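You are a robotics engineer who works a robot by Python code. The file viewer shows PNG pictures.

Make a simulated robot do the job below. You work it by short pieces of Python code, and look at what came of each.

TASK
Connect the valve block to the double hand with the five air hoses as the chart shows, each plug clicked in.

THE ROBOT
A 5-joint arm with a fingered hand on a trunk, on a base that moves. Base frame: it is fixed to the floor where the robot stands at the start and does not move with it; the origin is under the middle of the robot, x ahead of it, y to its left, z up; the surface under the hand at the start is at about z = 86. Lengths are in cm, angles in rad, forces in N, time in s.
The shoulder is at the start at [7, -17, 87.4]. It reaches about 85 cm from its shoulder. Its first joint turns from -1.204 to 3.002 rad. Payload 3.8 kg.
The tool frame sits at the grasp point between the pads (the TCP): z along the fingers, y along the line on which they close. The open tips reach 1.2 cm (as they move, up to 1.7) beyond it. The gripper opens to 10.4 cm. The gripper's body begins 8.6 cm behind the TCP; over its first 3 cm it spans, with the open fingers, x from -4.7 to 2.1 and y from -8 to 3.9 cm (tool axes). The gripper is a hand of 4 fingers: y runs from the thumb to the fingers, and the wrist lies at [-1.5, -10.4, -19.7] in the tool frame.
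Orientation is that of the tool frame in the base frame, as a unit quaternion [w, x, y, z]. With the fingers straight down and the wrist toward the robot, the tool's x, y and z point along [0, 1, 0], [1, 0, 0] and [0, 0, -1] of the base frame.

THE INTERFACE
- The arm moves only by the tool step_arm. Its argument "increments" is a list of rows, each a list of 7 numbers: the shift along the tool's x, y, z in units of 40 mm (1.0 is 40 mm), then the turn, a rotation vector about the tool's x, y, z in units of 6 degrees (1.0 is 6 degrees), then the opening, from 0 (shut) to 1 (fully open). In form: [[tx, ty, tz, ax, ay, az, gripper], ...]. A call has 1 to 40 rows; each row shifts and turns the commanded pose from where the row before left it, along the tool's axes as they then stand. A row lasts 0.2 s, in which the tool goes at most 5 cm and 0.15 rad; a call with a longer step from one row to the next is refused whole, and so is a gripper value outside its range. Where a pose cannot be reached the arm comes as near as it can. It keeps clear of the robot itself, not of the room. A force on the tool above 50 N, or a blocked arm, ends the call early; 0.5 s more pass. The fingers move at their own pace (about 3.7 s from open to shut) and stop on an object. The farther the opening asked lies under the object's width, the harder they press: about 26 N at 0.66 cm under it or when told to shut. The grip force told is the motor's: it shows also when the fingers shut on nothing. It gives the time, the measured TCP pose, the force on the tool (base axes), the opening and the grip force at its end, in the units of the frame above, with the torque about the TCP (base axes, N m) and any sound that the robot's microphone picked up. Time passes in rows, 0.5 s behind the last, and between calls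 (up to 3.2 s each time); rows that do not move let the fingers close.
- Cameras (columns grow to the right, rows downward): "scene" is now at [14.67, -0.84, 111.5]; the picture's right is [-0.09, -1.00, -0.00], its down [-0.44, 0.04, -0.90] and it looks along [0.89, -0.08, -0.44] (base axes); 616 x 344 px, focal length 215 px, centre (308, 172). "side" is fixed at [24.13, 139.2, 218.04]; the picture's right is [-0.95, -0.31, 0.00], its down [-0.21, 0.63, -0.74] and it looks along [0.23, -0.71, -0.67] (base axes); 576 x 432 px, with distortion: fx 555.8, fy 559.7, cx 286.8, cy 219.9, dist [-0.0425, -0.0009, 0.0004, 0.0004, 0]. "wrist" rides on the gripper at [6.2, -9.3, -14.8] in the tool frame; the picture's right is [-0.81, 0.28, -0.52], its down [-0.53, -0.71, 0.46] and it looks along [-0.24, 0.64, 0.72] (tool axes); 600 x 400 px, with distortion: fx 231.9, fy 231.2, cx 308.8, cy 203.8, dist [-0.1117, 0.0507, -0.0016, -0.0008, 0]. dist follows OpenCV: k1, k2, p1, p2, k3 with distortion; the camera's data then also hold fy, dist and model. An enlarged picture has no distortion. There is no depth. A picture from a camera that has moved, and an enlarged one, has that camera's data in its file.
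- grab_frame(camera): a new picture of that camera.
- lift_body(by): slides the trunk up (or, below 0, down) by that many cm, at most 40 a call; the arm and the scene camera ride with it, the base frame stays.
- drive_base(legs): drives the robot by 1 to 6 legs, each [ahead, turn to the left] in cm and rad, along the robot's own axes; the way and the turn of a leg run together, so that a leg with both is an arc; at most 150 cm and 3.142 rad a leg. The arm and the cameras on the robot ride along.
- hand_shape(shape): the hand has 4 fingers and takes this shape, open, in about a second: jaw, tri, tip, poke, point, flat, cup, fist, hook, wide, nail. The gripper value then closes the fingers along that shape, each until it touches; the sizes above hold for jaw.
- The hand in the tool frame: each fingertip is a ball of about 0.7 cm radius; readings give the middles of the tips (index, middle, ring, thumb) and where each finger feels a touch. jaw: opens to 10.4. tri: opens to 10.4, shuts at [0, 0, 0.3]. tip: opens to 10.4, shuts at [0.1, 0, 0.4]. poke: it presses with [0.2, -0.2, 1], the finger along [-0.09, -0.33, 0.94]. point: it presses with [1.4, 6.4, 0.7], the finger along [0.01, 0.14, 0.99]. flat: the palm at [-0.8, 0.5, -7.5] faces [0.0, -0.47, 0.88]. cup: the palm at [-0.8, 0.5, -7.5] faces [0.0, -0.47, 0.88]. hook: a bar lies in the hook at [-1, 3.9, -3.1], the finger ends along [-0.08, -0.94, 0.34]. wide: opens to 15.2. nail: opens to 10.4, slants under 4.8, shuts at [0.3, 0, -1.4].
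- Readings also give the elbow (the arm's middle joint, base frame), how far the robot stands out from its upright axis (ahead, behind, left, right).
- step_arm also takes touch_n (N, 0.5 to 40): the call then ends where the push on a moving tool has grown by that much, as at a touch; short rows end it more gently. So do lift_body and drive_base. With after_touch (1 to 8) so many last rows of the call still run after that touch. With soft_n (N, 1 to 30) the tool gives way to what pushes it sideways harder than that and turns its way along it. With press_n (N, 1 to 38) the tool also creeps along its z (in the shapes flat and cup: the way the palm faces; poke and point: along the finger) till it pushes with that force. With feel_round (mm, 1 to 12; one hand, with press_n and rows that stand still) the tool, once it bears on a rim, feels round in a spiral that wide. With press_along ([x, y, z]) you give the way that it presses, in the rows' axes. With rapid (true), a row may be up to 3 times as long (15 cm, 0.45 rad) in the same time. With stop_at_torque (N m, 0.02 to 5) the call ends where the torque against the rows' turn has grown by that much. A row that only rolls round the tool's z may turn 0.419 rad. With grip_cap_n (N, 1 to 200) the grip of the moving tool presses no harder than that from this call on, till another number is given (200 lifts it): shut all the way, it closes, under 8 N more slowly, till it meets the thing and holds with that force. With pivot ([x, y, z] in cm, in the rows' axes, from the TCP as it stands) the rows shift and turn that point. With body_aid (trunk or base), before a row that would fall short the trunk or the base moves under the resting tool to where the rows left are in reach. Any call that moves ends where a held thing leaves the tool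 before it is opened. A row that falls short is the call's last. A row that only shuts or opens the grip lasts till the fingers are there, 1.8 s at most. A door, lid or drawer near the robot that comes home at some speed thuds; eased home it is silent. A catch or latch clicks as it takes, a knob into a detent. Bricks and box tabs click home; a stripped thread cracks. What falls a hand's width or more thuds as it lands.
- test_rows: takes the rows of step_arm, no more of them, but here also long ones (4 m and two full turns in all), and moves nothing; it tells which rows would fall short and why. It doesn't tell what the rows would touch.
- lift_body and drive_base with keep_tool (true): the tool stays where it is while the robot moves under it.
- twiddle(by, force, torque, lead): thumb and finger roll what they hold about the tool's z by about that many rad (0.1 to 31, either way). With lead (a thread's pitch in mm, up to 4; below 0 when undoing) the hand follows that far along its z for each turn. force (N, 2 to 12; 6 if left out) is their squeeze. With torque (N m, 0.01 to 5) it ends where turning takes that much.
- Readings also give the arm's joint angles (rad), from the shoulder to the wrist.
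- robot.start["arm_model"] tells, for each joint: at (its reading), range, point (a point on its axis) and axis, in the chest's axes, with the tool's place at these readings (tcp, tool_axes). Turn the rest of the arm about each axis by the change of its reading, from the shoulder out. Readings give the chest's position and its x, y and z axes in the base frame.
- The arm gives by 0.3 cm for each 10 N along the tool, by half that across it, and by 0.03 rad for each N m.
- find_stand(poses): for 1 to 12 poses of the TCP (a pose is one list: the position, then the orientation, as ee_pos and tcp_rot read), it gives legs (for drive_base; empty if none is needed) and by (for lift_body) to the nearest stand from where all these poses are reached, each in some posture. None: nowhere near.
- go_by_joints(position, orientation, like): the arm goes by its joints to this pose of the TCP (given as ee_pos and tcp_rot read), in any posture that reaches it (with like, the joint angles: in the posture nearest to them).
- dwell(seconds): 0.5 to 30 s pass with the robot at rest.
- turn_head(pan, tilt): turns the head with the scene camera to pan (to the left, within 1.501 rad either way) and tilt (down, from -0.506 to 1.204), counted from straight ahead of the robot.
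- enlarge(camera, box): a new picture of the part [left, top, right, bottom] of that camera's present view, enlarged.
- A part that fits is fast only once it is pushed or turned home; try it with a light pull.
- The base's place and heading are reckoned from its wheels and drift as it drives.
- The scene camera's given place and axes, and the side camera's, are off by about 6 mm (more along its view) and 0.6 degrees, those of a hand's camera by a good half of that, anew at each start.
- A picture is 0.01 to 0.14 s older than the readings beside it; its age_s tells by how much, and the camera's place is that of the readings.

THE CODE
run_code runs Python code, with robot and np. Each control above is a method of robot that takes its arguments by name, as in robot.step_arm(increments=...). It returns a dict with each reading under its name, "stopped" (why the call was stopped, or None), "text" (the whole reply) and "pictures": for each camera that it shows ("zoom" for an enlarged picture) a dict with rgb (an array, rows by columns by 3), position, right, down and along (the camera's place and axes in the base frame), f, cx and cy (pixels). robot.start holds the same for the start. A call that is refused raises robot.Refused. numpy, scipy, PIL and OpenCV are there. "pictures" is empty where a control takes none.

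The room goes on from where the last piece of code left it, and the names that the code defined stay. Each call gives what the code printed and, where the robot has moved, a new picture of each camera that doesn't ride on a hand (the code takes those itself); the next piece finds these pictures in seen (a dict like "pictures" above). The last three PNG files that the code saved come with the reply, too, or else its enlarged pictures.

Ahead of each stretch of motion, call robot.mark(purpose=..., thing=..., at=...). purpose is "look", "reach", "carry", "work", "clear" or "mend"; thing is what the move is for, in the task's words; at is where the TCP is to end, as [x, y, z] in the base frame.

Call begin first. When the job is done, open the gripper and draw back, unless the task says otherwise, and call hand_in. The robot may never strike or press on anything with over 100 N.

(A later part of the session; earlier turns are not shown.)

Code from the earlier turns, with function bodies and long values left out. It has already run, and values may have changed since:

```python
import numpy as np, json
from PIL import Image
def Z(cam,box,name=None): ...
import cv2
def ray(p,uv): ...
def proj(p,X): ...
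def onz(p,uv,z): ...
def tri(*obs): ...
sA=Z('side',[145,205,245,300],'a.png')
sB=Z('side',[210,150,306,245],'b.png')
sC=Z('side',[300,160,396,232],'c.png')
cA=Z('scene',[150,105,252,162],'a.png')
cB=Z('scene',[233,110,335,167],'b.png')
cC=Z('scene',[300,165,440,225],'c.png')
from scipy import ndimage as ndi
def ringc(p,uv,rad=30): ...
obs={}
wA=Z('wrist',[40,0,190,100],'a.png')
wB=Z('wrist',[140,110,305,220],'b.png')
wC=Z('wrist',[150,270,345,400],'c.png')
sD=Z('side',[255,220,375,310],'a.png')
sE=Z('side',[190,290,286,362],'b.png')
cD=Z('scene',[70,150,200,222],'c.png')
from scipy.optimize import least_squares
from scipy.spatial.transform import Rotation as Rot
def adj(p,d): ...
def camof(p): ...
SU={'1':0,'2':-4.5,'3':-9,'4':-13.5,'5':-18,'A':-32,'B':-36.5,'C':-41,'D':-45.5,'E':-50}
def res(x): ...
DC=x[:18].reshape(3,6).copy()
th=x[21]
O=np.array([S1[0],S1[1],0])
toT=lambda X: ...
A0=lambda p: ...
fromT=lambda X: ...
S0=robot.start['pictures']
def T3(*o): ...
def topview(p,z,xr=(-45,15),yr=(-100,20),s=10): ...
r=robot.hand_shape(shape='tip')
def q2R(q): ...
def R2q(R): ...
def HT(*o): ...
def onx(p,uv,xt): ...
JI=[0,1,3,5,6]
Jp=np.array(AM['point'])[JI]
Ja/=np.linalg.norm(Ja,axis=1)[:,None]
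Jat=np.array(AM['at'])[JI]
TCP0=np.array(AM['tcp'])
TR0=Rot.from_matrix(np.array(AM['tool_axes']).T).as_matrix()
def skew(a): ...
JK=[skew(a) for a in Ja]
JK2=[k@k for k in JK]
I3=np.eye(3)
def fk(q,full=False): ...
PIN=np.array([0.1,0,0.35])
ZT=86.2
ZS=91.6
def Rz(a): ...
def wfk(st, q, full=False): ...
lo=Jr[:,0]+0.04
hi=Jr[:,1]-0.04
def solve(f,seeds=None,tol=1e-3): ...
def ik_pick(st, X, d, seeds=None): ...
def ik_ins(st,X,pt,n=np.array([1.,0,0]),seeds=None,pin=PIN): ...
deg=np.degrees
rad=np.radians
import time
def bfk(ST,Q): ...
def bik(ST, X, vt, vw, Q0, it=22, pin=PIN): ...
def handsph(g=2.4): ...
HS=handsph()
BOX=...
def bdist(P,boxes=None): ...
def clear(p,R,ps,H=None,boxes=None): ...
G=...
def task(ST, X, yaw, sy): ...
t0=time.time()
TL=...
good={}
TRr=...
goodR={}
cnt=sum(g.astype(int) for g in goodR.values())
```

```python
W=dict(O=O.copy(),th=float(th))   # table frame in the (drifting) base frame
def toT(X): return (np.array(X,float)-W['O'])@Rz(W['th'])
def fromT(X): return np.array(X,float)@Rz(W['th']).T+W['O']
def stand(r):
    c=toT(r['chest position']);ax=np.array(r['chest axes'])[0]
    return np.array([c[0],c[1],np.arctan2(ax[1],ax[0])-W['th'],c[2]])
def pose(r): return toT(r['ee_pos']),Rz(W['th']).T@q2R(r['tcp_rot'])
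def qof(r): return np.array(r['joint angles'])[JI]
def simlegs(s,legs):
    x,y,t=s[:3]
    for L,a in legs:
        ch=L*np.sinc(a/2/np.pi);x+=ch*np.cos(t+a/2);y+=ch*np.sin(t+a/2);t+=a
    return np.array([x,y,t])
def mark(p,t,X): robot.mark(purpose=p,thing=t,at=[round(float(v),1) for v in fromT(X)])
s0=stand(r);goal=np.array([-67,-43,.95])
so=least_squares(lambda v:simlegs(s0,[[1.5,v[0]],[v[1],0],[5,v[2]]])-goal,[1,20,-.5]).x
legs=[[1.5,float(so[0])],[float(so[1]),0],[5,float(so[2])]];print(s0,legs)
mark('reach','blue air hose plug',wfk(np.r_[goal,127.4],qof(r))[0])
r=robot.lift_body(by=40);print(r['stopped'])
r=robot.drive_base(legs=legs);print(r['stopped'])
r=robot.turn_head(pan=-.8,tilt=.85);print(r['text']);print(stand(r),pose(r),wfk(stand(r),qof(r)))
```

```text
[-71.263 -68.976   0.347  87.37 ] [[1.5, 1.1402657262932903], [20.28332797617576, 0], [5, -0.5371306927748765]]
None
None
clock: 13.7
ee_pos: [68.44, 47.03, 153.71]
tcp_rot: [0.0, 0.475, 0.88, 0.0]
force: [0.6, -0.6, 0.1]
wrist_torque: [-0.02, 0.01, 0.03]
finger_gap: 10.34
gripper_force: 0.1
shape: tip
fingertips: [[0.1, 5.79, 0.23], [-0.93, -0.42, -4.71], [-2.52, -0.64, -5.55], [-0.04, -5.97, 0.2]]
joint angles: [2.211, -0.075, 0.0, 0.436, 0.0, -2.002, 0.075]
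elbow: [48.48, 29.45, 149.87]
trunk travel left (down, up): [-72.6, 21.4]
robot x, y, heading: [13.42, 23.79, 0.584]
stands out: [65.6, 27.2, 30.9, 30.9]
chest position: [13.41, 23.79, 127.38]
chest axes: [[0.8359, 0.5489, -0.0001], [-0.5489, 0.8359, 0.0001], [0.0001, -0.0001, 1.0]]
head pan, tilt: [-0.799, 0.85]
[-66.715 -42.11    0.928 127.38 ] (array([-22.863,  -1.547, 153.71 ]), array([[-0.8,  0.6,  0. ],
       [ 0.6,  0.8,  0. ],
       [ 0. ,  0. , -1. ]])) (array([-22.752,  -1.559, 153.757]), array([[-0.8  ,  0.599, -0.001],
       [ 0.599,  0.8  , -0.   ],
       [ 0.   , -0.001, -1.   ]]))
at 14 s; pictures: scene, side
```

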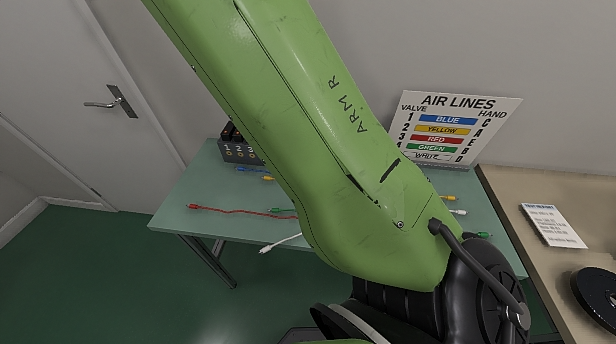

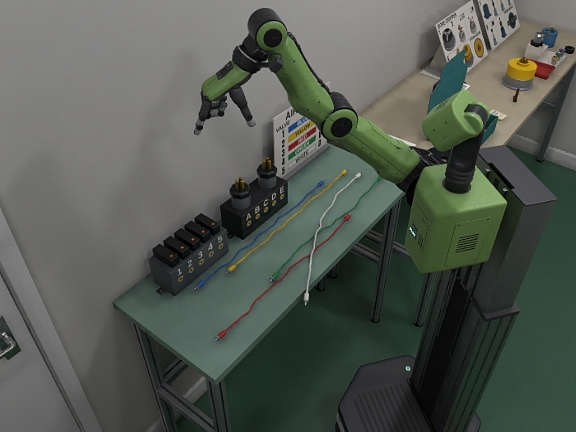

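```python
CI={'scene':0,'side':1,'wrist':2};SZ={'scene':(616,344),'side':(576,432),'wrist':(600,400)}
def camR(p): return Rot.from_matrix(np.c_[p['right'],p['down'],p['along']]).as_matrix()
def slim(p): return {k:v for k,v in p.items() if k!='rgb'}
WS=[np.array([O[0],O[1],th])]      # table frame per stand
CE=np.zeros((3,6))
for c_,i in CI.items():
    Rc=camR(S0[c_]);CE[i]=np.r_[Rc.T@DC[i,:3],Rc.T@DC[i,3:]]
def camT(p,ce=None,ws=None):
    ce=CE if ce is None else ce;ws=WS if ws is None else ws
    i=CI[p['cam']];w=ws[0 if i==1 else p['k']]
    if 'Rc' not in p:p['Rc']=camR(p)
    Rc=p['Rc'];Rw=Rz(w[2]).T
    q=dict(p);q['position']=Rw@(p['position']+Rc@ce[i,:3]-[w[0],w[1],0])
    M=Rw@Rc@cv2.Rodrigues(ce[i,3:])[0];q['right'],q['down'],q['along']=M.T
    return q
OBS=[]  # (picture, names, uv, sigma)
for p in (cA,cB,sA,sB,wA,wB,cC,cD,sC,sD,sE,wC):
    p['cam']=['scene','side','wrist'][camof(p)];p['k']=0
for p in (cA,cB,sA,sB,wA,wB):
    ns=[n for n in obs if any(o[0] is p for o in obs[n])]
    OBS.append((slim(p),ns,np.array([[o[1] for o in obs[n] if o[0] is p][0]+.5 for n in ns])))
def SOCK(n,zs=None): return np.array([0,SU[n],ZS if zs is None else zs])
def grab(cam):
    p=robot.grab_frame(camera=cam)['pictures'][cam];p['cam']=cam;p['k']=len(WS)-1;return p
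def zoom(cam,X,z=6,name=None,full=None):
    f=full or grab(cam);u,v=proj(camT(f),X)[0];w,h=SZ[cam];bw,bh=w/z,h/z
    if not(0<u<w and 0<v<h) or (np.array(X)-camT(f)['position'])@camT(f)['along']<1: return None
    l=int(np.clip(u-bw/2,0,w-bw-1));t=int(np.clip(v-bh/2,0,h-bh-1))
    p=Z(cam,[l,t,l+round(bw),t+round(bh)],name);p['cam']=cam;p['k']=len(WS)-1;return p
RR=1.1
def findring(p,n,search=1.8,ret=False):
    # fit the brass ring's outer edge in the plane of the block's face
    c=camT(p);im=p['rgb'].astype(np.float32);s=25;g=np.arange(-3,3.001,1/s)
    Y,Zg=np.meshgrid(-g,-g);P=SOCK(n)+np.c_[0*Y.ravel(),Y.ravel(),Zg.ravel()]
    uv=(proj(c,P)-.5).reshape(*Y.shape,2).astype(np.float32)
    w=cv2.remap(im,uv[...,0],uv[...,1],cv2.INTER_LINEAR);R_,G_,B_=w.transpose(2,0,1)
    m=(R_>1.3*B_)&(G_>1.18*B_)&(R_>.98*G_)&(R_<1.35*G_)&(R_>45)&(B_>.3*R_)
    rr=np.hypot(Y,Zg);k=((rr<RR)&(rr>.45))*1.-((rr>RR+.1)&(rr<RR+.35))*1.-(rr<.33)
    sc=cv2.filter2D(m.astype(np.float32),-1,k[35:-35,35:-35].astype(np.float32),borderType=0)/(k>0).sum();sc[rr>search]=0
    j,i=np.unravel_index(sc.argmax(),sc.shape)
    if sc.max()<.45:return None
    ch=(R_+G_)/2-B_;E=[];rs=np.arange(.8,1.45,.02)*s
    for a in np.arange(0,6.28,.1):
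        v=ndi.map_coordinates(ch,[j+rs*np.sin(a),i+rs*np.cos(a)],order=1);mm=ndi.map_coordinates(m*1.,[j+rs*np.sin(a),i+rs*np.cos(a)],order=1)
        if mm[:3].mean()<.9 or mm[-3:].mean()>.1 or v[:3].mean()-v[-3:].mean()<12:continue
        h=(v[:3].mean()+v[-3:].mean())/2;t=np.argmax(v<h)
        if t<1:continue
        r_=rs[t-1]+(rs[t]-rs[t-1])*(v[t-1]-h)/(v[t-1]-v[t]);E.append([i+r_*np.cos(a),j+r_*np.sin(a)])
    if len(E)<30:return None
    E=np.array(E)/s-3
    so=least_squares(lambda x:np.hypot(*(E-x[:2]).T)-x[2],[i/s-3,j/s-3,RR],loss='cauchy',f_scale=.015)
    if (np.abs(so.fun)<.04).sum()<38 or abs(so.x[2]-RR)>.1:return None
    X=SOCK(n)+[0,-so.x[0],-so.x[1]]
    return (proj(c,X)[0],-so.x[:2],so.x[2],int((np.abs(so.fun)<.04).sum()))
def addobs(cams=('scene','wrist'),verbose=True):
    for cam in cams:
        f=grab(cam);cp=camT(f)['position']
        for grp in('12345','ABCDE'):
            mid=SOCK(grp[2]);d=mid-cp
            if d[0]/np.linalg.norm(d)<.22:continue
            uv=proj(camT(f),[SOCK(grp[0])+[0,4,0],SOCK(grp[4])-[0,4,0]]);ex=np.abs(uv[0]-uv[1])+10
            z=float(np.clip(min(SZ[cam][0]/ex[0],SZ[cam][1]/ex[1]),1.5,6))
            p=zoom(cam,mid,z,full=f)
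            if p is None:continue
            F={n:findring(p,n) for n in grp};F={n:v for n,v in F.items() if v}
            if verbose:print(cam,{n:(v[1].round(2).tolist(),round(float(v[2]),2),v[3]) for n,v in F.items()})
            if F:OBS.append((slim(p),list(F),np.array([v[0] for v in F.values()])))
for p,g_ in((cA,'12345'),(sA,'12345'),(wB,'ABCDE')):
    print([findring(p,n) for n in g_[:2]])
WS.append(WS[-1].copy())
addobs()
zoom('wrist',SOCK('3'),4,'a.png');zoom('scene',SOCK('2'),6,'b.png');
```

```text
[(array([110.453, 167.252]), array([ 0.011, -0.002]), np.float64(1.1052033343558723), 63), (array([176.27 , 173.634]), array([ 0.001, -0.002]), np.float64(1.1076125497688813), 63)]
[(array([222.483, 336.241]), array([-0.026,  0.01 ]), np.float64(1.1031995572656603), 63), (array([270.936, 297.375]), array([-0.02 ,  0.003]), np.float64(1.1011947189719884), 63)]
[(array([173.44 ,  95.146]), array([ 0.017, -0.011]), np.float64(1.1553026140886056), 60), (array([230.361, 157.764]), array([ 0.019, -0.01 ]), np.float64(1.153236533981566), 63)]
scene {'1': ([0.5, -0.02], 1.11, 63), '2': ([0.48, -0.01], 1.11, 63), '3': ([0.47, -0.01], 1.11, 63)}
scene {}
wrist {'1': ([0.09, -1.23], 1.14, 58), '2': ([0.0, -1.21], 1.15, 57), '5': ([-0.17, -1.0], 1.15, 54)}
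at 14 s; pictures: a.png, b.png
```

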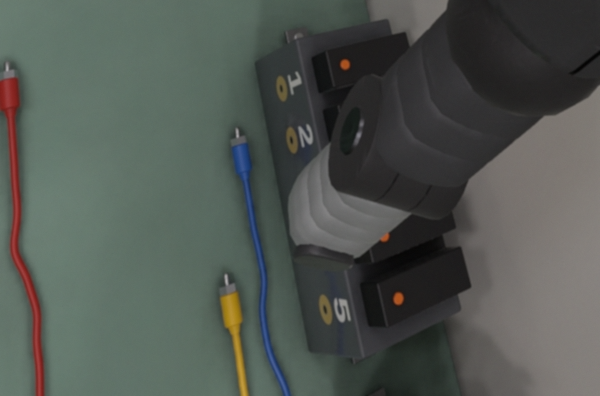

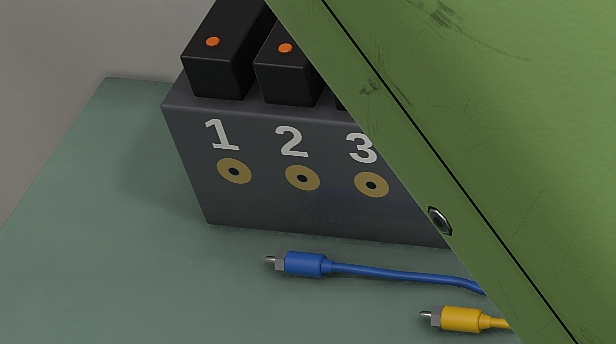

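```python
def BA(verbose=True):
    global CE,WS,ZS
    K=len(WS)
    def un(x): return x[:18].reshape(3,6),x[19:].reshape(K,3),x[18]
    def f(x):
        ce,ws,zs=un(x);r=[]
        for p,ns,uv in OBS:
            c=camT(p,ce,ws);X=np.array([SOCK(n,zs) for n in ns]);d=((X-c['position'])@c['along'])[:,None]
            sg=np.hypot(.5,p['f']*np.hypot(.0008 if p['cam']!='side' else 0,(.04 if p['cam']!='side' else 0)/d))
            r.append(((proj(c,X)-uv)/sg).ravel())
        r.append((ce/(np.array([.3,.3,.5,.006,.006,.006])*np.array([1,1,.55])[:,None])).ravel())
        for k in range(1,K): r.append((ws[k]-ws[k-1])/[1.5,1.5,.012])
        r.append([(zs-91.6)/ZSIG])
        return np.concatenate(r)
    so=least_squares(f,np.r_[CE.ravel(),ZS,np.ravel(WS)],x_scale='jac',loss='soft_l1',f_scale=2,max_nfev=25)
    ce,ws,zs=un(so.x);CE=ce.copy();WS=[w.copy() for w in ws];ZS=float(zs)
    W['O']=np.r_[WS[-1][:2],0];W['th']=float(WS[-1][2])
    if verbose:print('cost',round(so.cost,1),len(so.fun),'ZS',round(ZS,2),'W',WS[-1],'\n',CE)
ZSIG=.3
BA()
def now():
    return robot.grab_frame(camera='scene')
def rows_of(P,R,poses,grips):
    rows=[]
    for (p,Q),g in zip(poses,grips):
        rows.append([*map(float,R.T@(p-P)/4),*map(float,Rot.from_matrix(R.T@Q).as_rotvec()/rad(6)),float(g)]);P,R=p,Q
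    return rows
from scipy.interpolate import PchipInterpolator
def jpath(st,qs,dl=3.5,da=.12,ease=True):
    qs=np.array(qs);L=[0]
    def seg(a,b):
        (p,R),(p2,R2)=wfk(st,a),wfk(st,b)
        return max(np.linalg.norm(p2-p)/dl,np.linalg.norm(cv2.Rodrigues(R.T@R2)[0])/da,np.abs(b-a).max()/(da*1.4))
    for a,b in zip(qs,qs[1:]):L.append(L[-1]+max(seg(a,b),1e-3))
    F=PchipInterpolator(L,qs);ts=np.linspace(0,L[-1],200);D=F(ts)
    cum=np.r_[0,np.cumsum([seg(a,b) for a,b in zip(D,D[1:])])]
    n=max(int(np.ceil(cum[-1]))+(2 if ease else 0),1);w=np.ones(n)
    if ease and n>=4:w[0]=w[-1]=.35;w[1]=w[-2]=.75
    return F(np.interp(np.cumsum(w)/w.sum()*cum[-1],cum,ts))
def chk(st,Q,g=2.4):
    p,R,ps,_=bfk(np.tile(st,(len(Q),1)),np.array(Q));c=clear(p,R,ps,handsph(g));return [round(float(v.min()),2) for v in c]
def brief(r):
    P,R=pose(r)
    print('stop',r['stopped'],'| pinch',P+R@PIN,'q',qof(r),'h',r['chest position'][2],'F',Rz(W['th']).T@np.array(r['force']),'gap',r['finger_gap'],'grip',r['gripper_force'],{k:v for k,v in r.items() if k not in KNOWN})
KNOWN=set(robot.start)|{'text','pictures'}
def plan(qs,g,dl=3.5,da=.12,ease=True):
    st=stand(r);Q=jpath(st,[qof(r)]+list(qs),dl,da,ease);P,R=pose(r)
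    rows=rows_of(P,R,[wfk(st,q) for q in Q],np.broadcast_to(g,len(Q)))
    print(len(rows),'rows; clear',chk(st,Q),robot.test_rows(increments=rows[:40])['text'].split('\n')[0]);return rows
st=stand(r);print(st)
def ydir(yaw,ro):
    pd=np.array([np.cos(yaw),np.sin(yaw),0]);d=np.cross(pd,[0,0,1.]);return d*np.cos(ro)+np.array([0,0,np.sin(ro)])
q0=np.array([.3,.2,1.5,-1.2,1])
for X,ro in [((-7,-4.8,97),22),((-3.1,-4.8,87.7),24),((-5,-4.8,87),0)]:
    q,c=ik_pick(st,np.array(X),ydir(rad(90),rad(ro)),[q0]);R=wfk(st,q)[1];print(q,c,deg(np.arctan2(R[1,2],R[1,0])),chk(st,[q]))
qh,c=ik_pick(st,np.array([-7,-4.8,97]),ydir(rad(90),rad(22)),[q0])
rows=plan([qh],.24)
```

```text
cost 7.1 94 ZS 91.48 W [90.641 41.014 -0.341] 
 [[-0.046 -0.49   0.005  0.006  0.001 -0.01 ]
 [-0.049  0.077 -0.467  0.001 -0.003 -0.006]
 [ 0.076  0.115  0.49   0.001  0.003  0.001]]
[-67.006 -42.088   0.922 127.38 ]
[ 0.159  0.307  1.524 -0.078  1.419] 9.759034277404184e-26 75.45534661099602 [4.5, 2.54, 4.45]
[0.276 0.278 1.092 0.17  1.285] 9.814447922018938e-28 68.658260962535 [-0.09, -1.14, -2.24]
[ 0.402  0.229  1.427 -1.007  1.131] 2.2959198982749725e-28 34.437346707454225 [0.03, 0.8, 2.8]
25 rows; clear [0.8, -0.82, 2.1] every row is in reach
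at 14 s; pictures: scene, side
```

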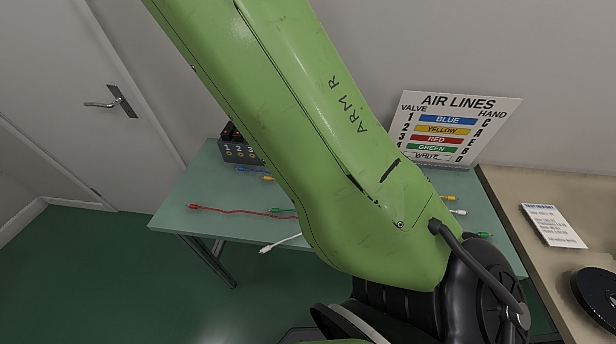

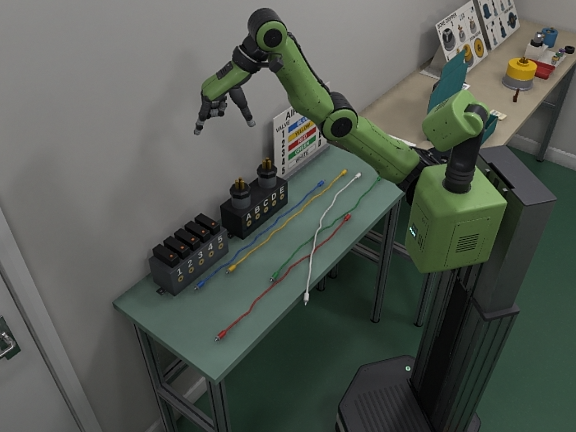

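```python
ITIP=np.array([.1,1.9,.35])
def scan(st,X,pt,q3s,q4s,H):
    out=[]
    for a in q3s:
        for b_ in q4s:
            f=lambda v:(lambda p,R:p+R@pt-X)(*wfk(st,np.r_[v,a,b_]))
            so=least_squares(f,[.3,.2,1.4],bounds=(lo[:3],hi[:3]))
            if so.cost>1e-3:continue
            q=np.r_[so.x,a,b_];p,R=wfk(st,q);P=p+H[:,:3]@R.T
            out.append((float((bdist(P,BOX[1:]).min(1)-H[:,3]).min()),float((P[:,2]-H[:,3]).min()-ZT),deg(np.arctan2(R[1,1],R[0,1])),deg(np.arcsin(R[2,1])),deg(np.arcsin(R[2,0])),*q))
    return np.array(out)
o=scan(st,np.array([-1.6,-4.8,87.4]),ITIP,np.arange(-1.6,0,.15),np.arange(.2,2.2,.2),handsph(2.4))
print('blockclear tableclear yaw roll alpha q')
o=o[(o[:,1]>-.3)];print(o[np.argsort(-o[:,0])[:40]])
```

```text
blockclear tableclear yaw roll alpha q
[[  0.037  -0.128 -34.057 -31.529  40.636   0.468   0.217   1.367  -1.15    2.   ]
 [ -0.045   0.5   -40.823 -33.298  33.311   0.557   0.207   1.294  -1.3     2.   ]
 [ -0.198  -0.258 -22.827 -21.604  47.731   0.406   0.232   1.398  -1.      1.8  ]
 [ -0.27   -0.126 -13.834 -10.869  51.598   0.358   0.246   1.406  -0.85    1.6  ]
 [ -0.271   0.226  -6.058   0.175  51.139   0.322   0.258   1.398  -0.7     1.4  ]
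 [ -0.29    0.308 -27.312 -24.442  41.126   0.475   0.223   1.361  -1.15    1.8  ]
 [ -0.3     0.5    -7.967  -3.551  46.884   0.366   0.25    1.405  -0.85    1.4  ]
 [ -0.303  -0.177  -4.522   3.674  54.833   0.289   0.265   1.374  -0.55    1.4  ]
 [ -0.381   0.325 -16.799 -14.271  45.963   0.414   0.237   1.394  -1.      1.6  ]
 [ -0.431   0.5   -49.884 -34.426  23.822   0.689   0.197   1.141  -1.45    2.   ]
 [ -0.458  -0.065   0.079   7.274  43.674   0.328   0.26    1.4    -0.7     1.2  ]
 [ -0.464   0.5   -10.328  -7.546  41.956   0.423   0.24    1.389  -1.      1.4  ]
 [ -0.497   0.222  -1.412   3.043  40.321   0.374   0.251   1.403  -0.85    1.2  ]
 [ -0.56    0.5    -3.319  -1.557  36.27    0.433   0.242   1.384  -1.      1.2  ]
 [ -0.586   0.5   -32.966 -27.249  33.399   0.567   0.213   1.283  -1.3     1.8  ]
 [ -0.604   0.5   -20.448 -17.859  39.547   0.485   0.227   1.354  -1.15    1.6  ]
 [ -0.633  -0.141   5.905   8.753  32.598   0.382   0.251   1.401  -0.85    1.   ]
 [ -0.76    0.208   4.29    3.559  29.44    0.444   0.241   1.378  -1.      1.   ]
 [ -0.854   0.5   -13.31  -11.896  36.137   0.497   0.23    1.344  -1.15    1.4  ]
 [ -0.93    0.5    -5.794  -6.673  31.284   0.51    0.231   1.333  -1.15    1.2  ]
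 [ -0.966  -0.048  12.507   7.656  21.878   0.455   0.239   1.372  -1.      0.8  ]
 [ -0.969   0.5     2.157  -2.308  25.392   0.524   0.231   1.321  -1.15    1.   ]
 [ -1.09    0.393  10.546   1.089  18.805   0.539   0.229   1.308  -1.15    0.8  ]
 [ -1.115   0.5   -25.19  -21.708  31.875   0.581   0.217   1.269  -1.3     1.6  ]
 [ -1.235   0.5   -40.991 -29.992  23.205   0.706   0.202   1.116  -1.45    1.8  ]
 [ -1.277  -0.225  21.273  10.596  13.872   0.466   0.236   1.366  -1.      0.6  ]
 [ -1.487   0.5   -17.317 -16.805  28.921   0.597   0.219   1.251  -1.3     1.4  ]
 [ -1.496   0.252  19.323   3.423  11.795   0.553   0.225   1.295  -1.15    0.6  ]
 [ -1.692   0.5    -9.236 -12.662  24.82    0.615   0.221   1.23   -1.3     1.2  ]
 [ -1.724   0.5    -0.89   -9.383  19.883   0.636   0.22    1.205  -1.3     1.   ]
 [ -1.764   0.185  28.384   4.633   4.571   0.567   0.221   1.282  -1.15    0.4  ]
 [ -1.878   0.193  37.59    4.697  -2.696   0.58    0.215   1.27   -1.15    0.2  ]
 [ -1.912   0.5     7.73   -7.054  14.404   0.658   0.218   1.178  -1.3     0.8  ]
 [ -1.925   0.5   -32.389 -26.155  21.331   0.73    0.206   1.081  -1.45    1.6  ]
 [ -1.988   0.5    16.591  -5.724   8.642   0.682   0.214   1.147  -1.3     0.6  ]
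 [ -2.303   0.5    25.633  -5.401   2.824   0.706   0.209   1.116  -1.3     0.4  ]
 [ -2.473   0.5    34.789  -6.045  -2.853   0.729   0.204   1.083  -1.3     0.2  ]
 [ -2.495   0.5   -23.944 -23.161  18.316   0.762   0.208   1.033  -1.45    1.4  ]
 [ -2.831   0.5   -15.665 -21.391  14.25    0.809   0.209   0.959  -1.45    1.2  ]]
at 14 s; pictures: none, as the robot has not moved
```

```python
qh,c=ik_pick(st,np.array([-6.8,-4.9,92]),ydir(rad(96),0),[q0]);qm,c=ik_pick(st,np.array([-12,-4.9,108]),ydir(rad(100),0),[q0])
R=wfk(st,qh)[1];print(qh,qm,deg(np.arcsin(R[2,0])),chk(st,[qh],6.8))
rows=plan([qm,qh],.66,dl=4.2)
print(chk(st,jpath(st,[qof(r),qm,qh]),6.8))
mark('reach','blue air hose plug',wfk(st,qh)[0])
r=robot.step_arm(increments=rows);brief(r);print(r['fingertips'])
print(wfk(st,qh),pose(r),wfk(stand(r),qof(r)))
addobs()
X=np.array([-4,-4.8,89])
p1=zoom('scene',X,6,'a.png');p2=zoom('side',X,6,'b.png');p3=zoom('wrist',X,2,'c.png')
```

```text
[ 0.477  0.213  1.56  -1.3    0.944] [ 0.688  0.164  1.881 -1.823  0.841] 25.494821224040912 [2.02, 2.04, 4.9]
19 rows; clear [3.53, 2.31, 4.9] every row is in reach
[2.02, 2.04, 4.9]
stop None | pinch [-6.781 -4.914 92.097] q [ 0.48   0.213  1.559 -1.302  0.942] h 127.38 F [-0.538  0.021  0.1  ] gap 6.49 grip 0.0 {"joints allow a turn about the tool's z of": [0.0, 0.0]}
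[[0.04, 4.07, 0.4], [-0.93, -0.42, -4.71], [-2.52, -0.64, -5.55], [0.03, -4.17, 0.23]]
(array([-6.775, -5.14 , 92.273]), array([[-0.094,  0.995, -0.045],
       [ 0.898,  0.105,  0.428],
       [ 0.43 ,  0.   , -0.903]])) (array([-6.755, -5.154, 92.37 ]), array([[-0.092,  0.995, -0.047],
       [ 0.899,  0.104,  0.426],
       [ 0.429, -0.003, -0.903]])) (array([-6.724, -5.136, 92.378]), array([[-0.095,  0.994, -0.045],
       [ 0.898,  0.105,  0.427],
       [ 0.429,  0.001, -0.903]]))
scene {'5': ([0.05, -0.02], 1.1, 63)}
scene {'A': ([0.04, -0.07], 1.11, 63), 'B': ([0.03, -0.09], 1.11, 63), 'C': ([0.03, -0.11], 1.11, 63), 'D': ([0.02, -0.11], 1.11, 63), 'E': ([0.01, -0.14], 1.11, 63)}
wrist {'1': ([-0.24, 0.36], 1.1, 63)}
at 18 s; pictures: scene, side, a.png, b.png, c.png
```

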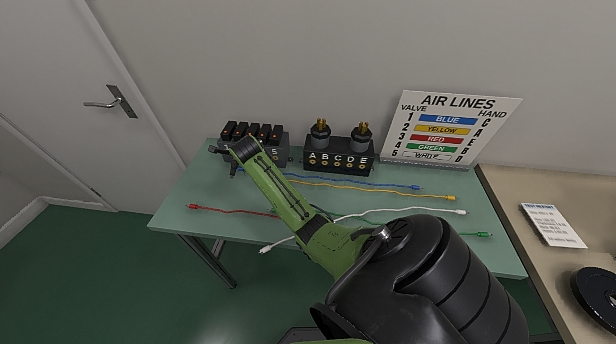

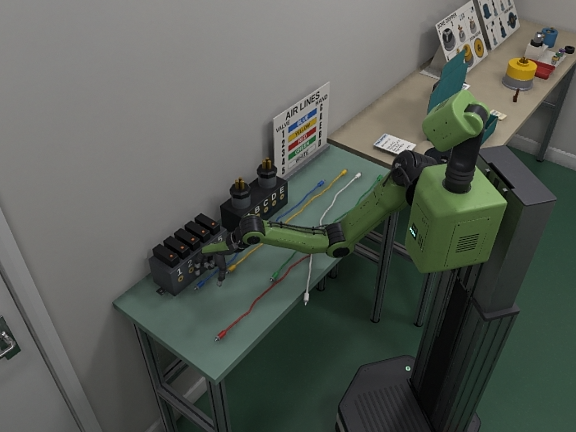

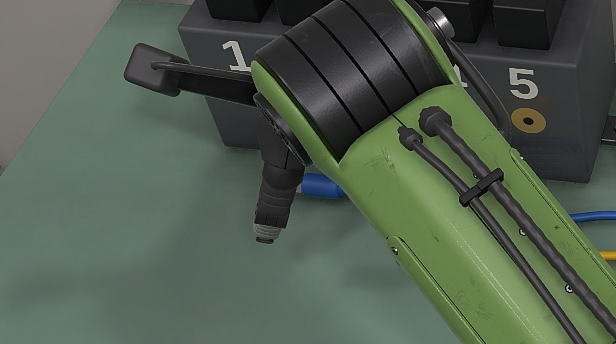

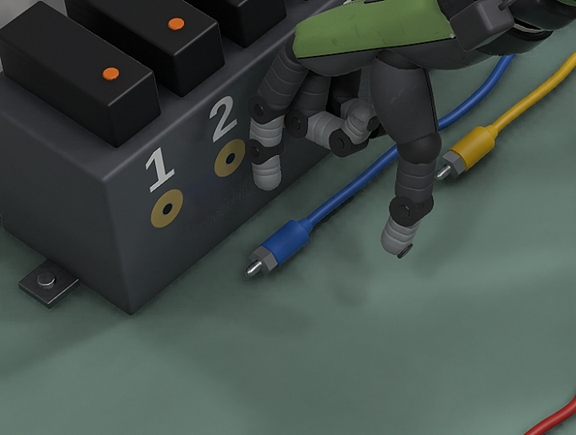

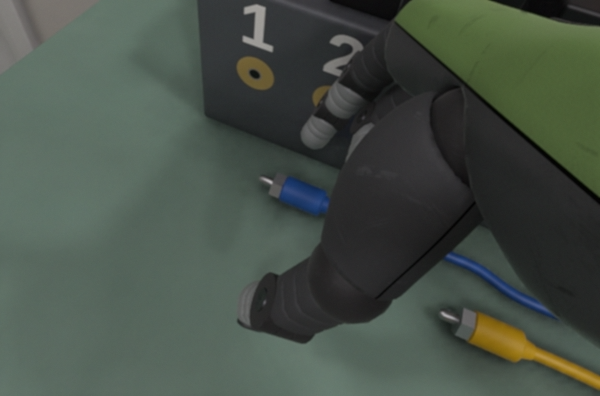

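```python
BA()
RB=.72
def unit(v):v=np.array(v,float);return v/np.linalg.norm(v)
def plugpts(c,X,d):
    # X: middle of the hex's front face; returns outline points, outward ways, kinds
    v=c['position']-(X-1.5*d);e1=unit(v-(v@d)*d);e2=np.cross(d,e1);P=[];N=[];K=[]
    dist=np.linalg.norm(v-(v@d)*d)
    for sg in(1,-1):
        n=sg*e2*np.sqrt(1-(RB/dist)**2)+e1*RB/dist
        for s_ in np.linspace(-2.8,-.8,12):P.append(X+s_*d+RB*n);N.append(n);K.append(0)
        for s_ in np.linspace(.3,.7,3):P.append(X+s_*d+.25*sg*e2);N.append(sg*e2);K.append(1)
    for a in np.linspace(-.8,.8,7):
        n=e1*np.cos(a)+e2*np.sin(a)
        P.append(X-.6*d+RB*n);N.append(d);K.append(2)
        P.append(X-3.0*d+RB*n);N.append(-d);K.append(3)
    vv=unit(v);dp=unit(d-(d@vv)*vv)
    for a in np.linspace(-1,1,5):
        n=dp*np.cos(a)+e2*np.sin(a);P.append(X+.75*d+.25*n);N.append(n);K.append(1)
    return np.array(P),np.array(N),np.array(K)
def overlay(p,plug=None,tips=True,pts=(),crop=None,sc=2):
    c=camT(p);im=cv2.resize(p['rgb'],None,fx=sc,fy=sc,interpolation=cv2.INTER_CUBIC)
    im=(255*(im/255.)**.7).astype(np.uint8)
    I=lambda uv:tuple(int(round(t*16)) for t in (uv*sc-.5))
    if plug is not None:
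        for uv in proj(c,plugpts(c,*plug)[0]):cv2.circle(im,I(uv),16,(255,0,255),-1,cv2.LINE_AA,4)
    if tips:
        P,R=pose(r)
        for i in(0,3):
            X=P+R@np.array(r['fingertips'][i]);v=unit(X-c['position']);a=unit(np.cross(v,[0,0,1]));b_=np.cross(v,a)
            for uv in proj(c,[X+.7*(a*np.cos(t)+b_*np.sin(t)) for t in np.arange(0,6.28,.3)]):cv2.circle(im,I(uv),16,(0,255,255),-1,cv2.LINE_AA,4)
    for X in [SOCK(n) for n in SU]+list(pts):
        uv=proj(c,X)[0]
        if abs(uv).max()<2000:cv2.circle(im,I(uv),24,(0,255,0),-1,cv2.LINE_AA,4)
    if crop is not None:
        u,v=(proj(c,crop)[0]*sc).astype(int);u=int(np.clip(u,240,im.shape[1]-240));v=int(np.clip(v,240,im.shape[0]-240));im=im[v-240:v+240,u-240:u+240]
    return im
def save(ims,name='a.png'):
    h=max(i.shape[0] for i in ims);Image.fromarray(np.hstack([np.pad(i,((0,h-i.shape[0]),(0,4),(0,0))) for i in ims])).save(name)
def colsc(im,col):
    R_,G_,B_=im.astype(np.float32).transpose(2,0,1)+1;S=R_+G_+B_+25
    return {'blue':(B_-(R_+G_)/2)/S,'yellow':(R_-B_)/S,'red':(R_-(G_+B_)/2)/S,'green':(G_-R_)/S,'white':(R_+G_+B_)/1200}[col]
def fitplug(ps,col,X,d,prior=None,srch=(.5,.3,.15,.12)):
    X=np.array(X,float);d=unit(d);CS=[ndi.gaussian_filter(colsc(p['rgb'],col),.8) for p in ps];C=[camT(p) for p in ps]
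    for sr in srch:
        E=[]
        for c,cs in zip(C,CS):
            P,N,K=plugpts(c,X,d);uv=proj(c,P);n=proj(c,P+.01*N)-uv;ax=unit(proj(c,X)[0]-proj(c,X-d)[0]);pe=np.array([-ax[1],ax[0]])
            n[K==0]=np.sign(n[K==0]@pe)[:,None]*pe;n/=np.linalg.norm(n,axis=1)[:,None]
            px=c['f']/((X-c['position'])@c['along']);ts=np.arange(-sr*px,sr*px,.25);idx=[];tg=[];w=max(2.,.08*px)
            for j in np.nonzero((K==0)|(K==2))[0]:
                sm=lambda t:ndi.map_coordinates(cs,[uv[j,1]-.5+t*n[j,1],uv[j,0]-.5+t*n[j,0]],order=1,mode='nearest')
                g=sm(ts-w/2)-sm(ts+w/2)+.5*(sm(ts-w)-sm(ts+w));k=g.argmax()
                if g[k]>.09 and 0<k<len(ts)-1 and sm(ts[k:k+1]-w)[0]>.15:idx.append(j);tg.append(uv[j]+ts[k]*n[j])
            E.append((np.array(idx,int),np.array(tg).reshape(-1,2),n[idx]))
        a=unit(np.cross(d,[0,0,1.]));b_=np.cross(d,a)
        def f(x):
            X2=X+x[:3];d2=unit(d+x[3]*a+x[4]*b_);o=[x[:3]/3,x[3:5]/1,x[5:]/1.]
            for j,(c,(idx,tg,n)) in enumerate(zip(C,E)):
                if len(idx):
                    P,N,K=plugpts(c,X2,d2);o.append(((proj(c,P[idx])-tg)*n).sum(1)+x[5+j]*(K[idx]==0))
            if prior:o.append(np.atleast_1d(prior(X2,d2)))
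            return np.concatenate(o)
        so=least_squares(f,np.zeros(5+len(C)),loss='soft_l1' if sr>.2 else 'cauchy',f_scale=.8);x=so.x;X=X+x[:3];d=unit(d+x[3]*a+x[4]*b_)
    print('plug',X,'yaw %.1f pitch %.1f'%(deg(np.arctan2(d[1],d[0])),deg(np.arcsin(d[2]))),'n',[len(e[0]) for e in E],'med',round(float(np.median(np.abs(so.fun))),2),x[5:])
    return X,d
pw=zoom('wrist',np.array([-3,-4.8,88.5]),5)
pl=fitplug([p2,pw],'blue',[-3.05,-2.8,86.9],[0,1,0])
save([overlay(p2,pl)]);save([overlay(pw,pl)],'b.png')
```

```text
cost 8.9 108 ZS 91.49 W [90.656 40.745 -0.346] 
 [[-0.038 -0.324 -0.093  0.008  0.004 -0.009]
 [-0.054  0.055 -0.446  0.001 -0.002 -0.003]
 [ 0.078  0.298  0.419 -0.     0.005  0.003]]
plug [-2.988 -2.907 86.691] yaw 91.1 pitch 1.7 n [30, 31] med 0.23 [0.252 1.033]
at 18 s; pictures: a.png, b.png
```

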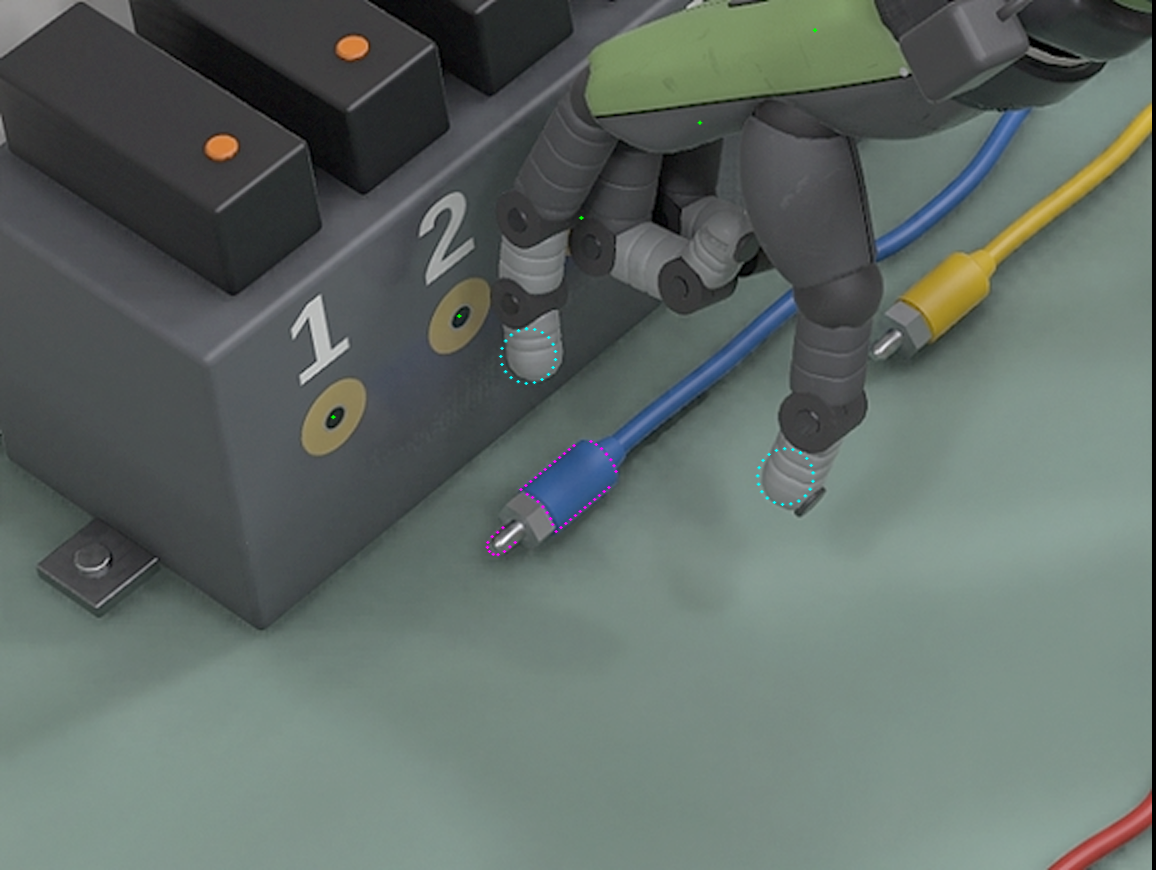

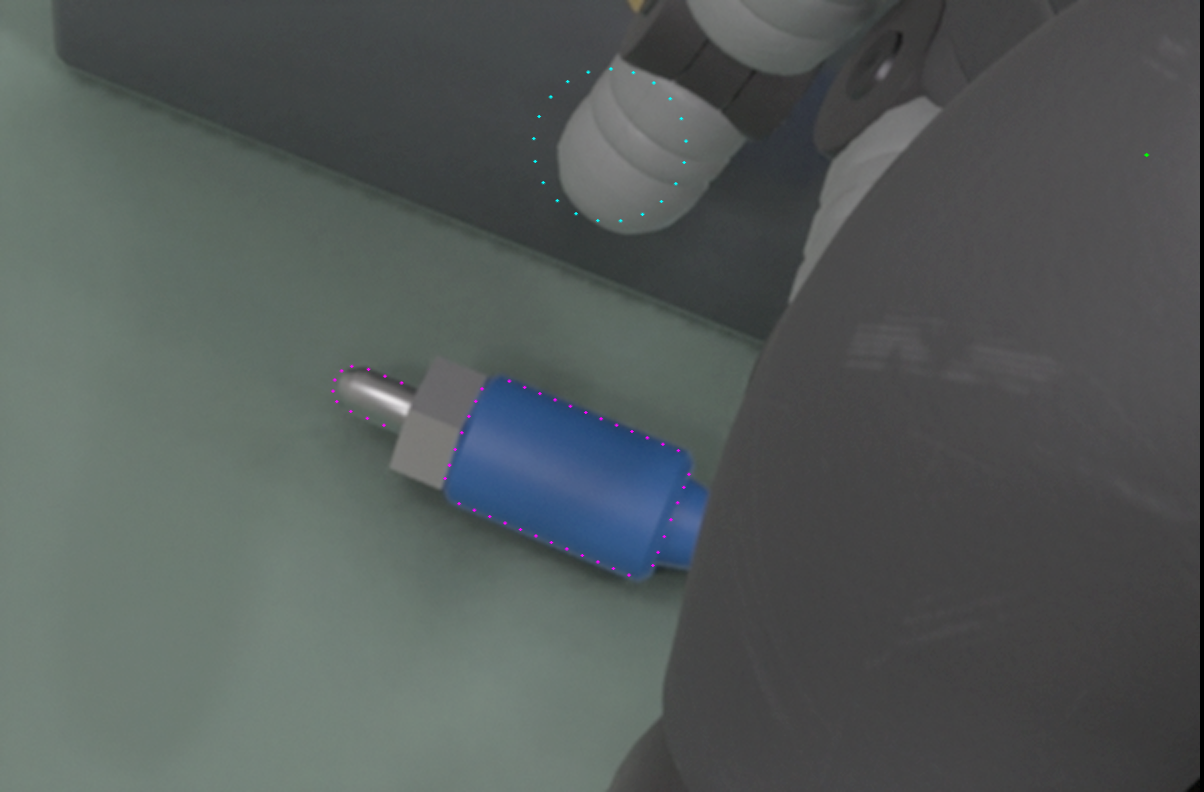

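```python
TIPS=[]
def addtip(p,i,uv,rr=None):
    rr=rr or r
    TIPS.append((slim(p),np.array(rr['ee_pos'])+q2R(rr['tcp_rot'])@np.array(rr['fingertips'][i]),len(WS)-1,np.array(uv,float)))
def BA(verbose=True):
    global CE,WS,ZS
    K=len(WS)
    def un(x): return x[:18].reshape(3,6),x[19:].reshape(K,3),x[18]
    def f(x):
        ce,ws,zs=un(x);r=[]
        for p,ns,uv in OBS:
            c=camT(p,ce,ws);X=np.array([SOCK(n,zs) for n in ns]);d=((X-c['position'])@c['along'])[:,None]
            sg=np.hypot(.5,p['f']*np.hypot(.0008 if p['cam']!='side' else 0,(.04 if p['cam']!='side' else 0)/d))
            r.append(((proj(c,X)-uv)/sg).ravel())
        for p,Xb,k,uv in TIPS:
            c=camT(p,ce,ws);X=(Xb-[ws[k][0],ws[k][1],0])@Rz(ws[k][2]);d=(X-c['position'])@c['along']
            r.append((proj(c,X)[0]-uv)/(p['f']*.06/d))
        r.append((ce/(np.array([.3,.3,.5,.006,.006,.006])*np.array([1,1,.55])[:,None])).ravel())
        for k in range(1,K): r.append((ws[k]-ws[k-1])/[1.5,1.5,.012])
        r.append([(zs-91.5)/ZSIG])
        return np.concatenate(r)
    so=least_squares(f,np.r_[CE.ravel(),ZS,np.ravel(WS)],x_scale='jac',loss='soft_l1',f_scale=2,max_nfev=25)
    ce,ws,zs=un(so.x);CE=ce.copy();WS=[w.copy() for w in ws];ZS=float(zs)
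    W['O']=np.r_[WS[-1][:2],0];W['th']=float(WS[-1][2])
    print('cost',round(so.cost,1),len(so.fun),'ZS',round(ZS,2),'W',WS[-1])
    if verbose:print(CE)
addtip(pw,0,(316,79.5));addtip(p2,0,(266.5,176));addtip(p2,3,(394,239))
ZSIG=.15;RB=.75;ZT=86.0;BOX[0,5]=ZT
BA()
pl=fitplug([p2,pw],'blue',*pl)
brief(r);st=stand(r);print(st)
qg,c=ik_pick(st,np.array([-5.3,-5.0,86.9]),ydir(rad(96),0),[qh]);p,R=wfk(st,qg)
print(qg,deg(np.arcsin(R[2,0])),chk(st,[qg],6.75),[p+R@np.array(t) for t in r['fingertips']])
save([overlay(p2,pl,crop=[-3,-4,89]),overlay(pw,pl,crop=[-2.7,-4.5,91])])
```

```text
cost 12.3 114 ZS 91.53 W [90.699 40.897 -0.345]
[[-0.143 -0.306 -0.1    0.009  0.004 -0.01 ]
 [-0.07   0.003 -0.576  0.001 -0.002 -0.004]
 [-0.093  0.244  0.342  0.002  0.007  0.003]]
plug [-2.98  -2.878 86.74 ] yaw 92.7 pitch 4.4 n [29, 31] med 0.24 [-0.261 -0.111]
stop None | pinch [-6.859 -4.846 92.097] q [ 0.48   0.213  1.559 -1.302  0.942] h 127.38 F [-0.538  0.019  0.1  ] gap 6.49 grip 0.0 {"joints allow a turn about the tool's z of": [0.0, 0.0]}
[-66.965 -42.234   0.926 127.38 ]
[ 0.463  0.219  1.394 -1.125  0.947] 25.12490103516325 [0.15, 0.56, 2.35] [array([-1.249, -4.607, 86.829]), array([-5.396, -8.108, 91.044]), array([-5.427, -9.917, 91.129]), array([-9.435, -5.55 , 86.979])]
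at 18 s; pictures: a.png
```

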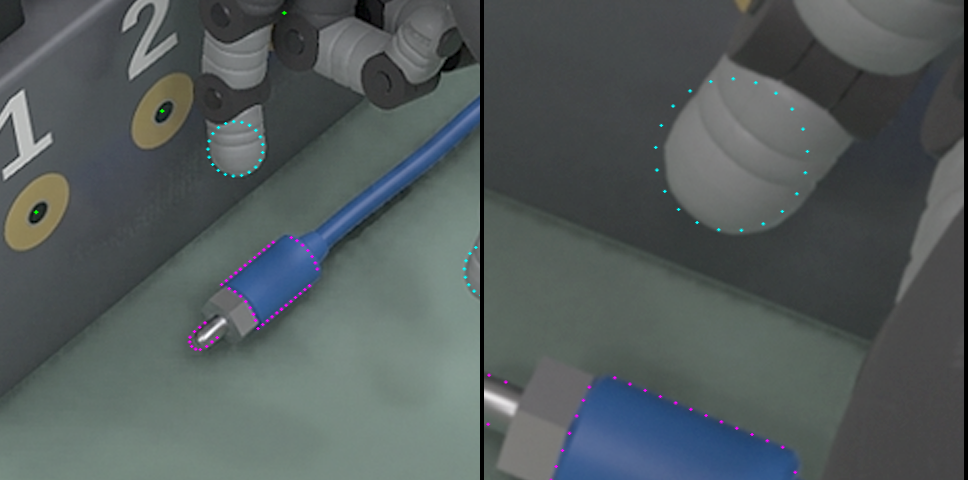

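```python
qg,c=ik_pick(st,np.array([-5.3,-4.85,86.87]),ydir(rad(96),0),[qh])
qa,c=ik_pick(st,np.array([-5.35,-4.85,89.0]),ydir(rad(96),0),[qh])
rows=plan([qa,qg],.66,dl=1.2)
mark('reach','blue air hose plug',wfk(st,qg)[0])
r=robot.step_arm(increments=rows,touch_n=5);brief(r)
if not r['stopped']:
    r=robot.step_arm(increments=[[0]*6+[.2]]);brief(r);print(r['fingertips'])
def look(X=None,plug=None,cams=('side','wrist','scene'),zw=3.5):
    P,R=pose(r);X=P+R@PIN if X is None else np.array(X)
    V={c:zoom(c,X,zw if c=='wrist' else 6) for c in cams};V={c:p for c,p in V.items() if p}
    save([overlay(p,plug,crop=X) for p in V.values()]);return V
V=look()
```

```text
7 rows; clear [0.12, 0.72, 2.29] every row is in reach
stop stopped in row 6: the force on the tool changed by as much as was asked; the commanded pose now lies on the row's line, as far along as the tool got | pinch [-5.181 -5.013 88.534] q [ 0.478  0.223  1.426 -1.171  0.937] h 127.34 F [-6.308 -0.778 -1.   ] gap 6.8 grip 0.1 {'touch': [[0.38, 5.21, -3.66], None, None, None], "joints allow a turn about the tool's z of": [0.0, 0.0], 'stopped in row 6': "the force on the tool changed by as much as was asked; the commanded pose now lies on the row's line, as far along as the tool got"}
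at 21 s; pictures: scene, side, a.png
```

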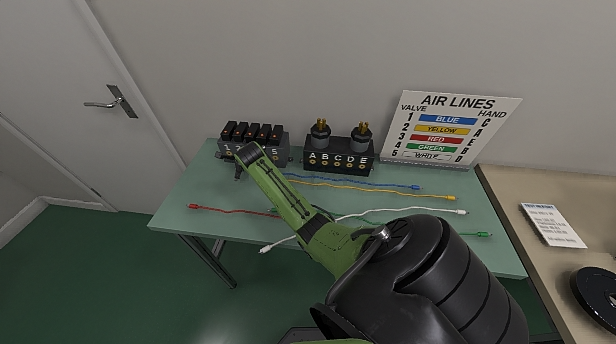

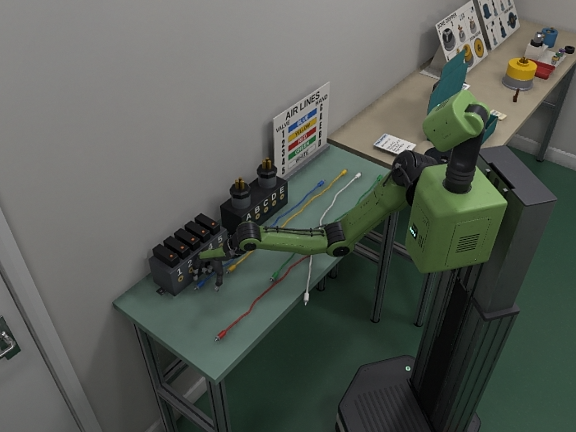

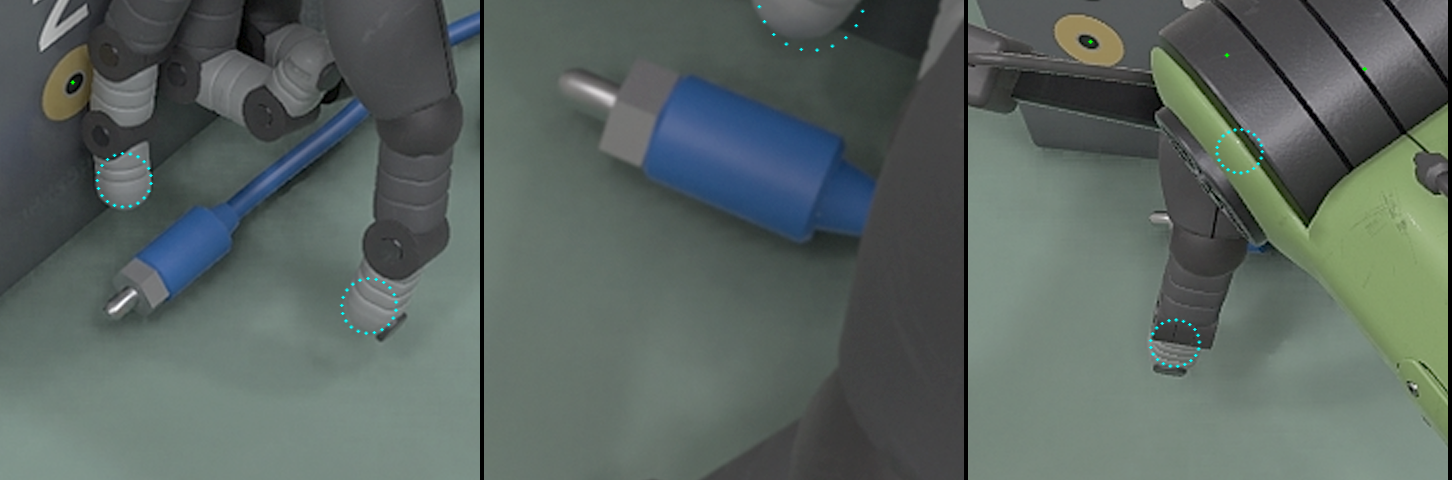

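```python
KNOWN|={"joints allow a turn about the tool's z of"}
def brief(r):
    P,R=pose(r)
    print('stop',(r['stopped'] or '')[:200],'| pinch',P+R@PIN,'q',qof(r),'h',r['chest position'][2],'F',(Rz(W['th']).T@np.array(r['force'])).round(1),'gap',r['finger_gap'],'grip',r['gripper_force'],{k:v for k,v in r.items() if k not in KNOWN and not k.startswith('stopped')})
st=stand(r);st[3]=127.38
qg,c=ik_pick(st,np.array([-5.68,-4.85,86.87]),ydir(rad(96),0),[qh])
qa,c=ik_pick(st,np.array([-5.65,-4.9,88.1]),ydir(rad(96),0),[qh])
rows=plan([qa,qg],.66,dl=.8)
mark('reach','blue air hose plug',wfk(st,qg)[0])
r=robot.step_arm(increments=rows,touch_n=8);brief(r)
if not r['stopped']:
    r=robot.step_arm(increments=[[0]*6+[.2]]);brief(r);print(r['fingertips'])
V=look(zw=2.8)
```

```text
5 rows; clear [0.08, 0.94, 2.55] every row is in reach
stop  | pinch [-5.47  -4.803 87.059] q [ 0.463  0.215  1.396 -1.119  0.951] h 127.42 F [-2.4 -0.7 -0.2] gap 6.73 grip 0.1 {'touch': [[0.38, 5.37, -3.76], None, None, None]}
stop stopped in row 1: the held thing left the tool; the commanded pose is now the measured one | pinch [-5.572 -4.552 87.088] q [ 0.466  0.211  1.393 -1.124  0.951] h 127.42 F [ 0.8 -0.   0.9] gap 1.91 grip 0.1 {'mean force': [0.06, -0.15, 1.17], 'touch': [None, None, None, [-0.58, -1.94, 1.1]]}
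[[-0.05, 1.72, 0.45], [-0.92, -0.41, -4.78], [-2.51, -0.73, -5.61], [0.02, -1.77, 0.35]]
at 24 s; pictures: scene, side, a.png
```

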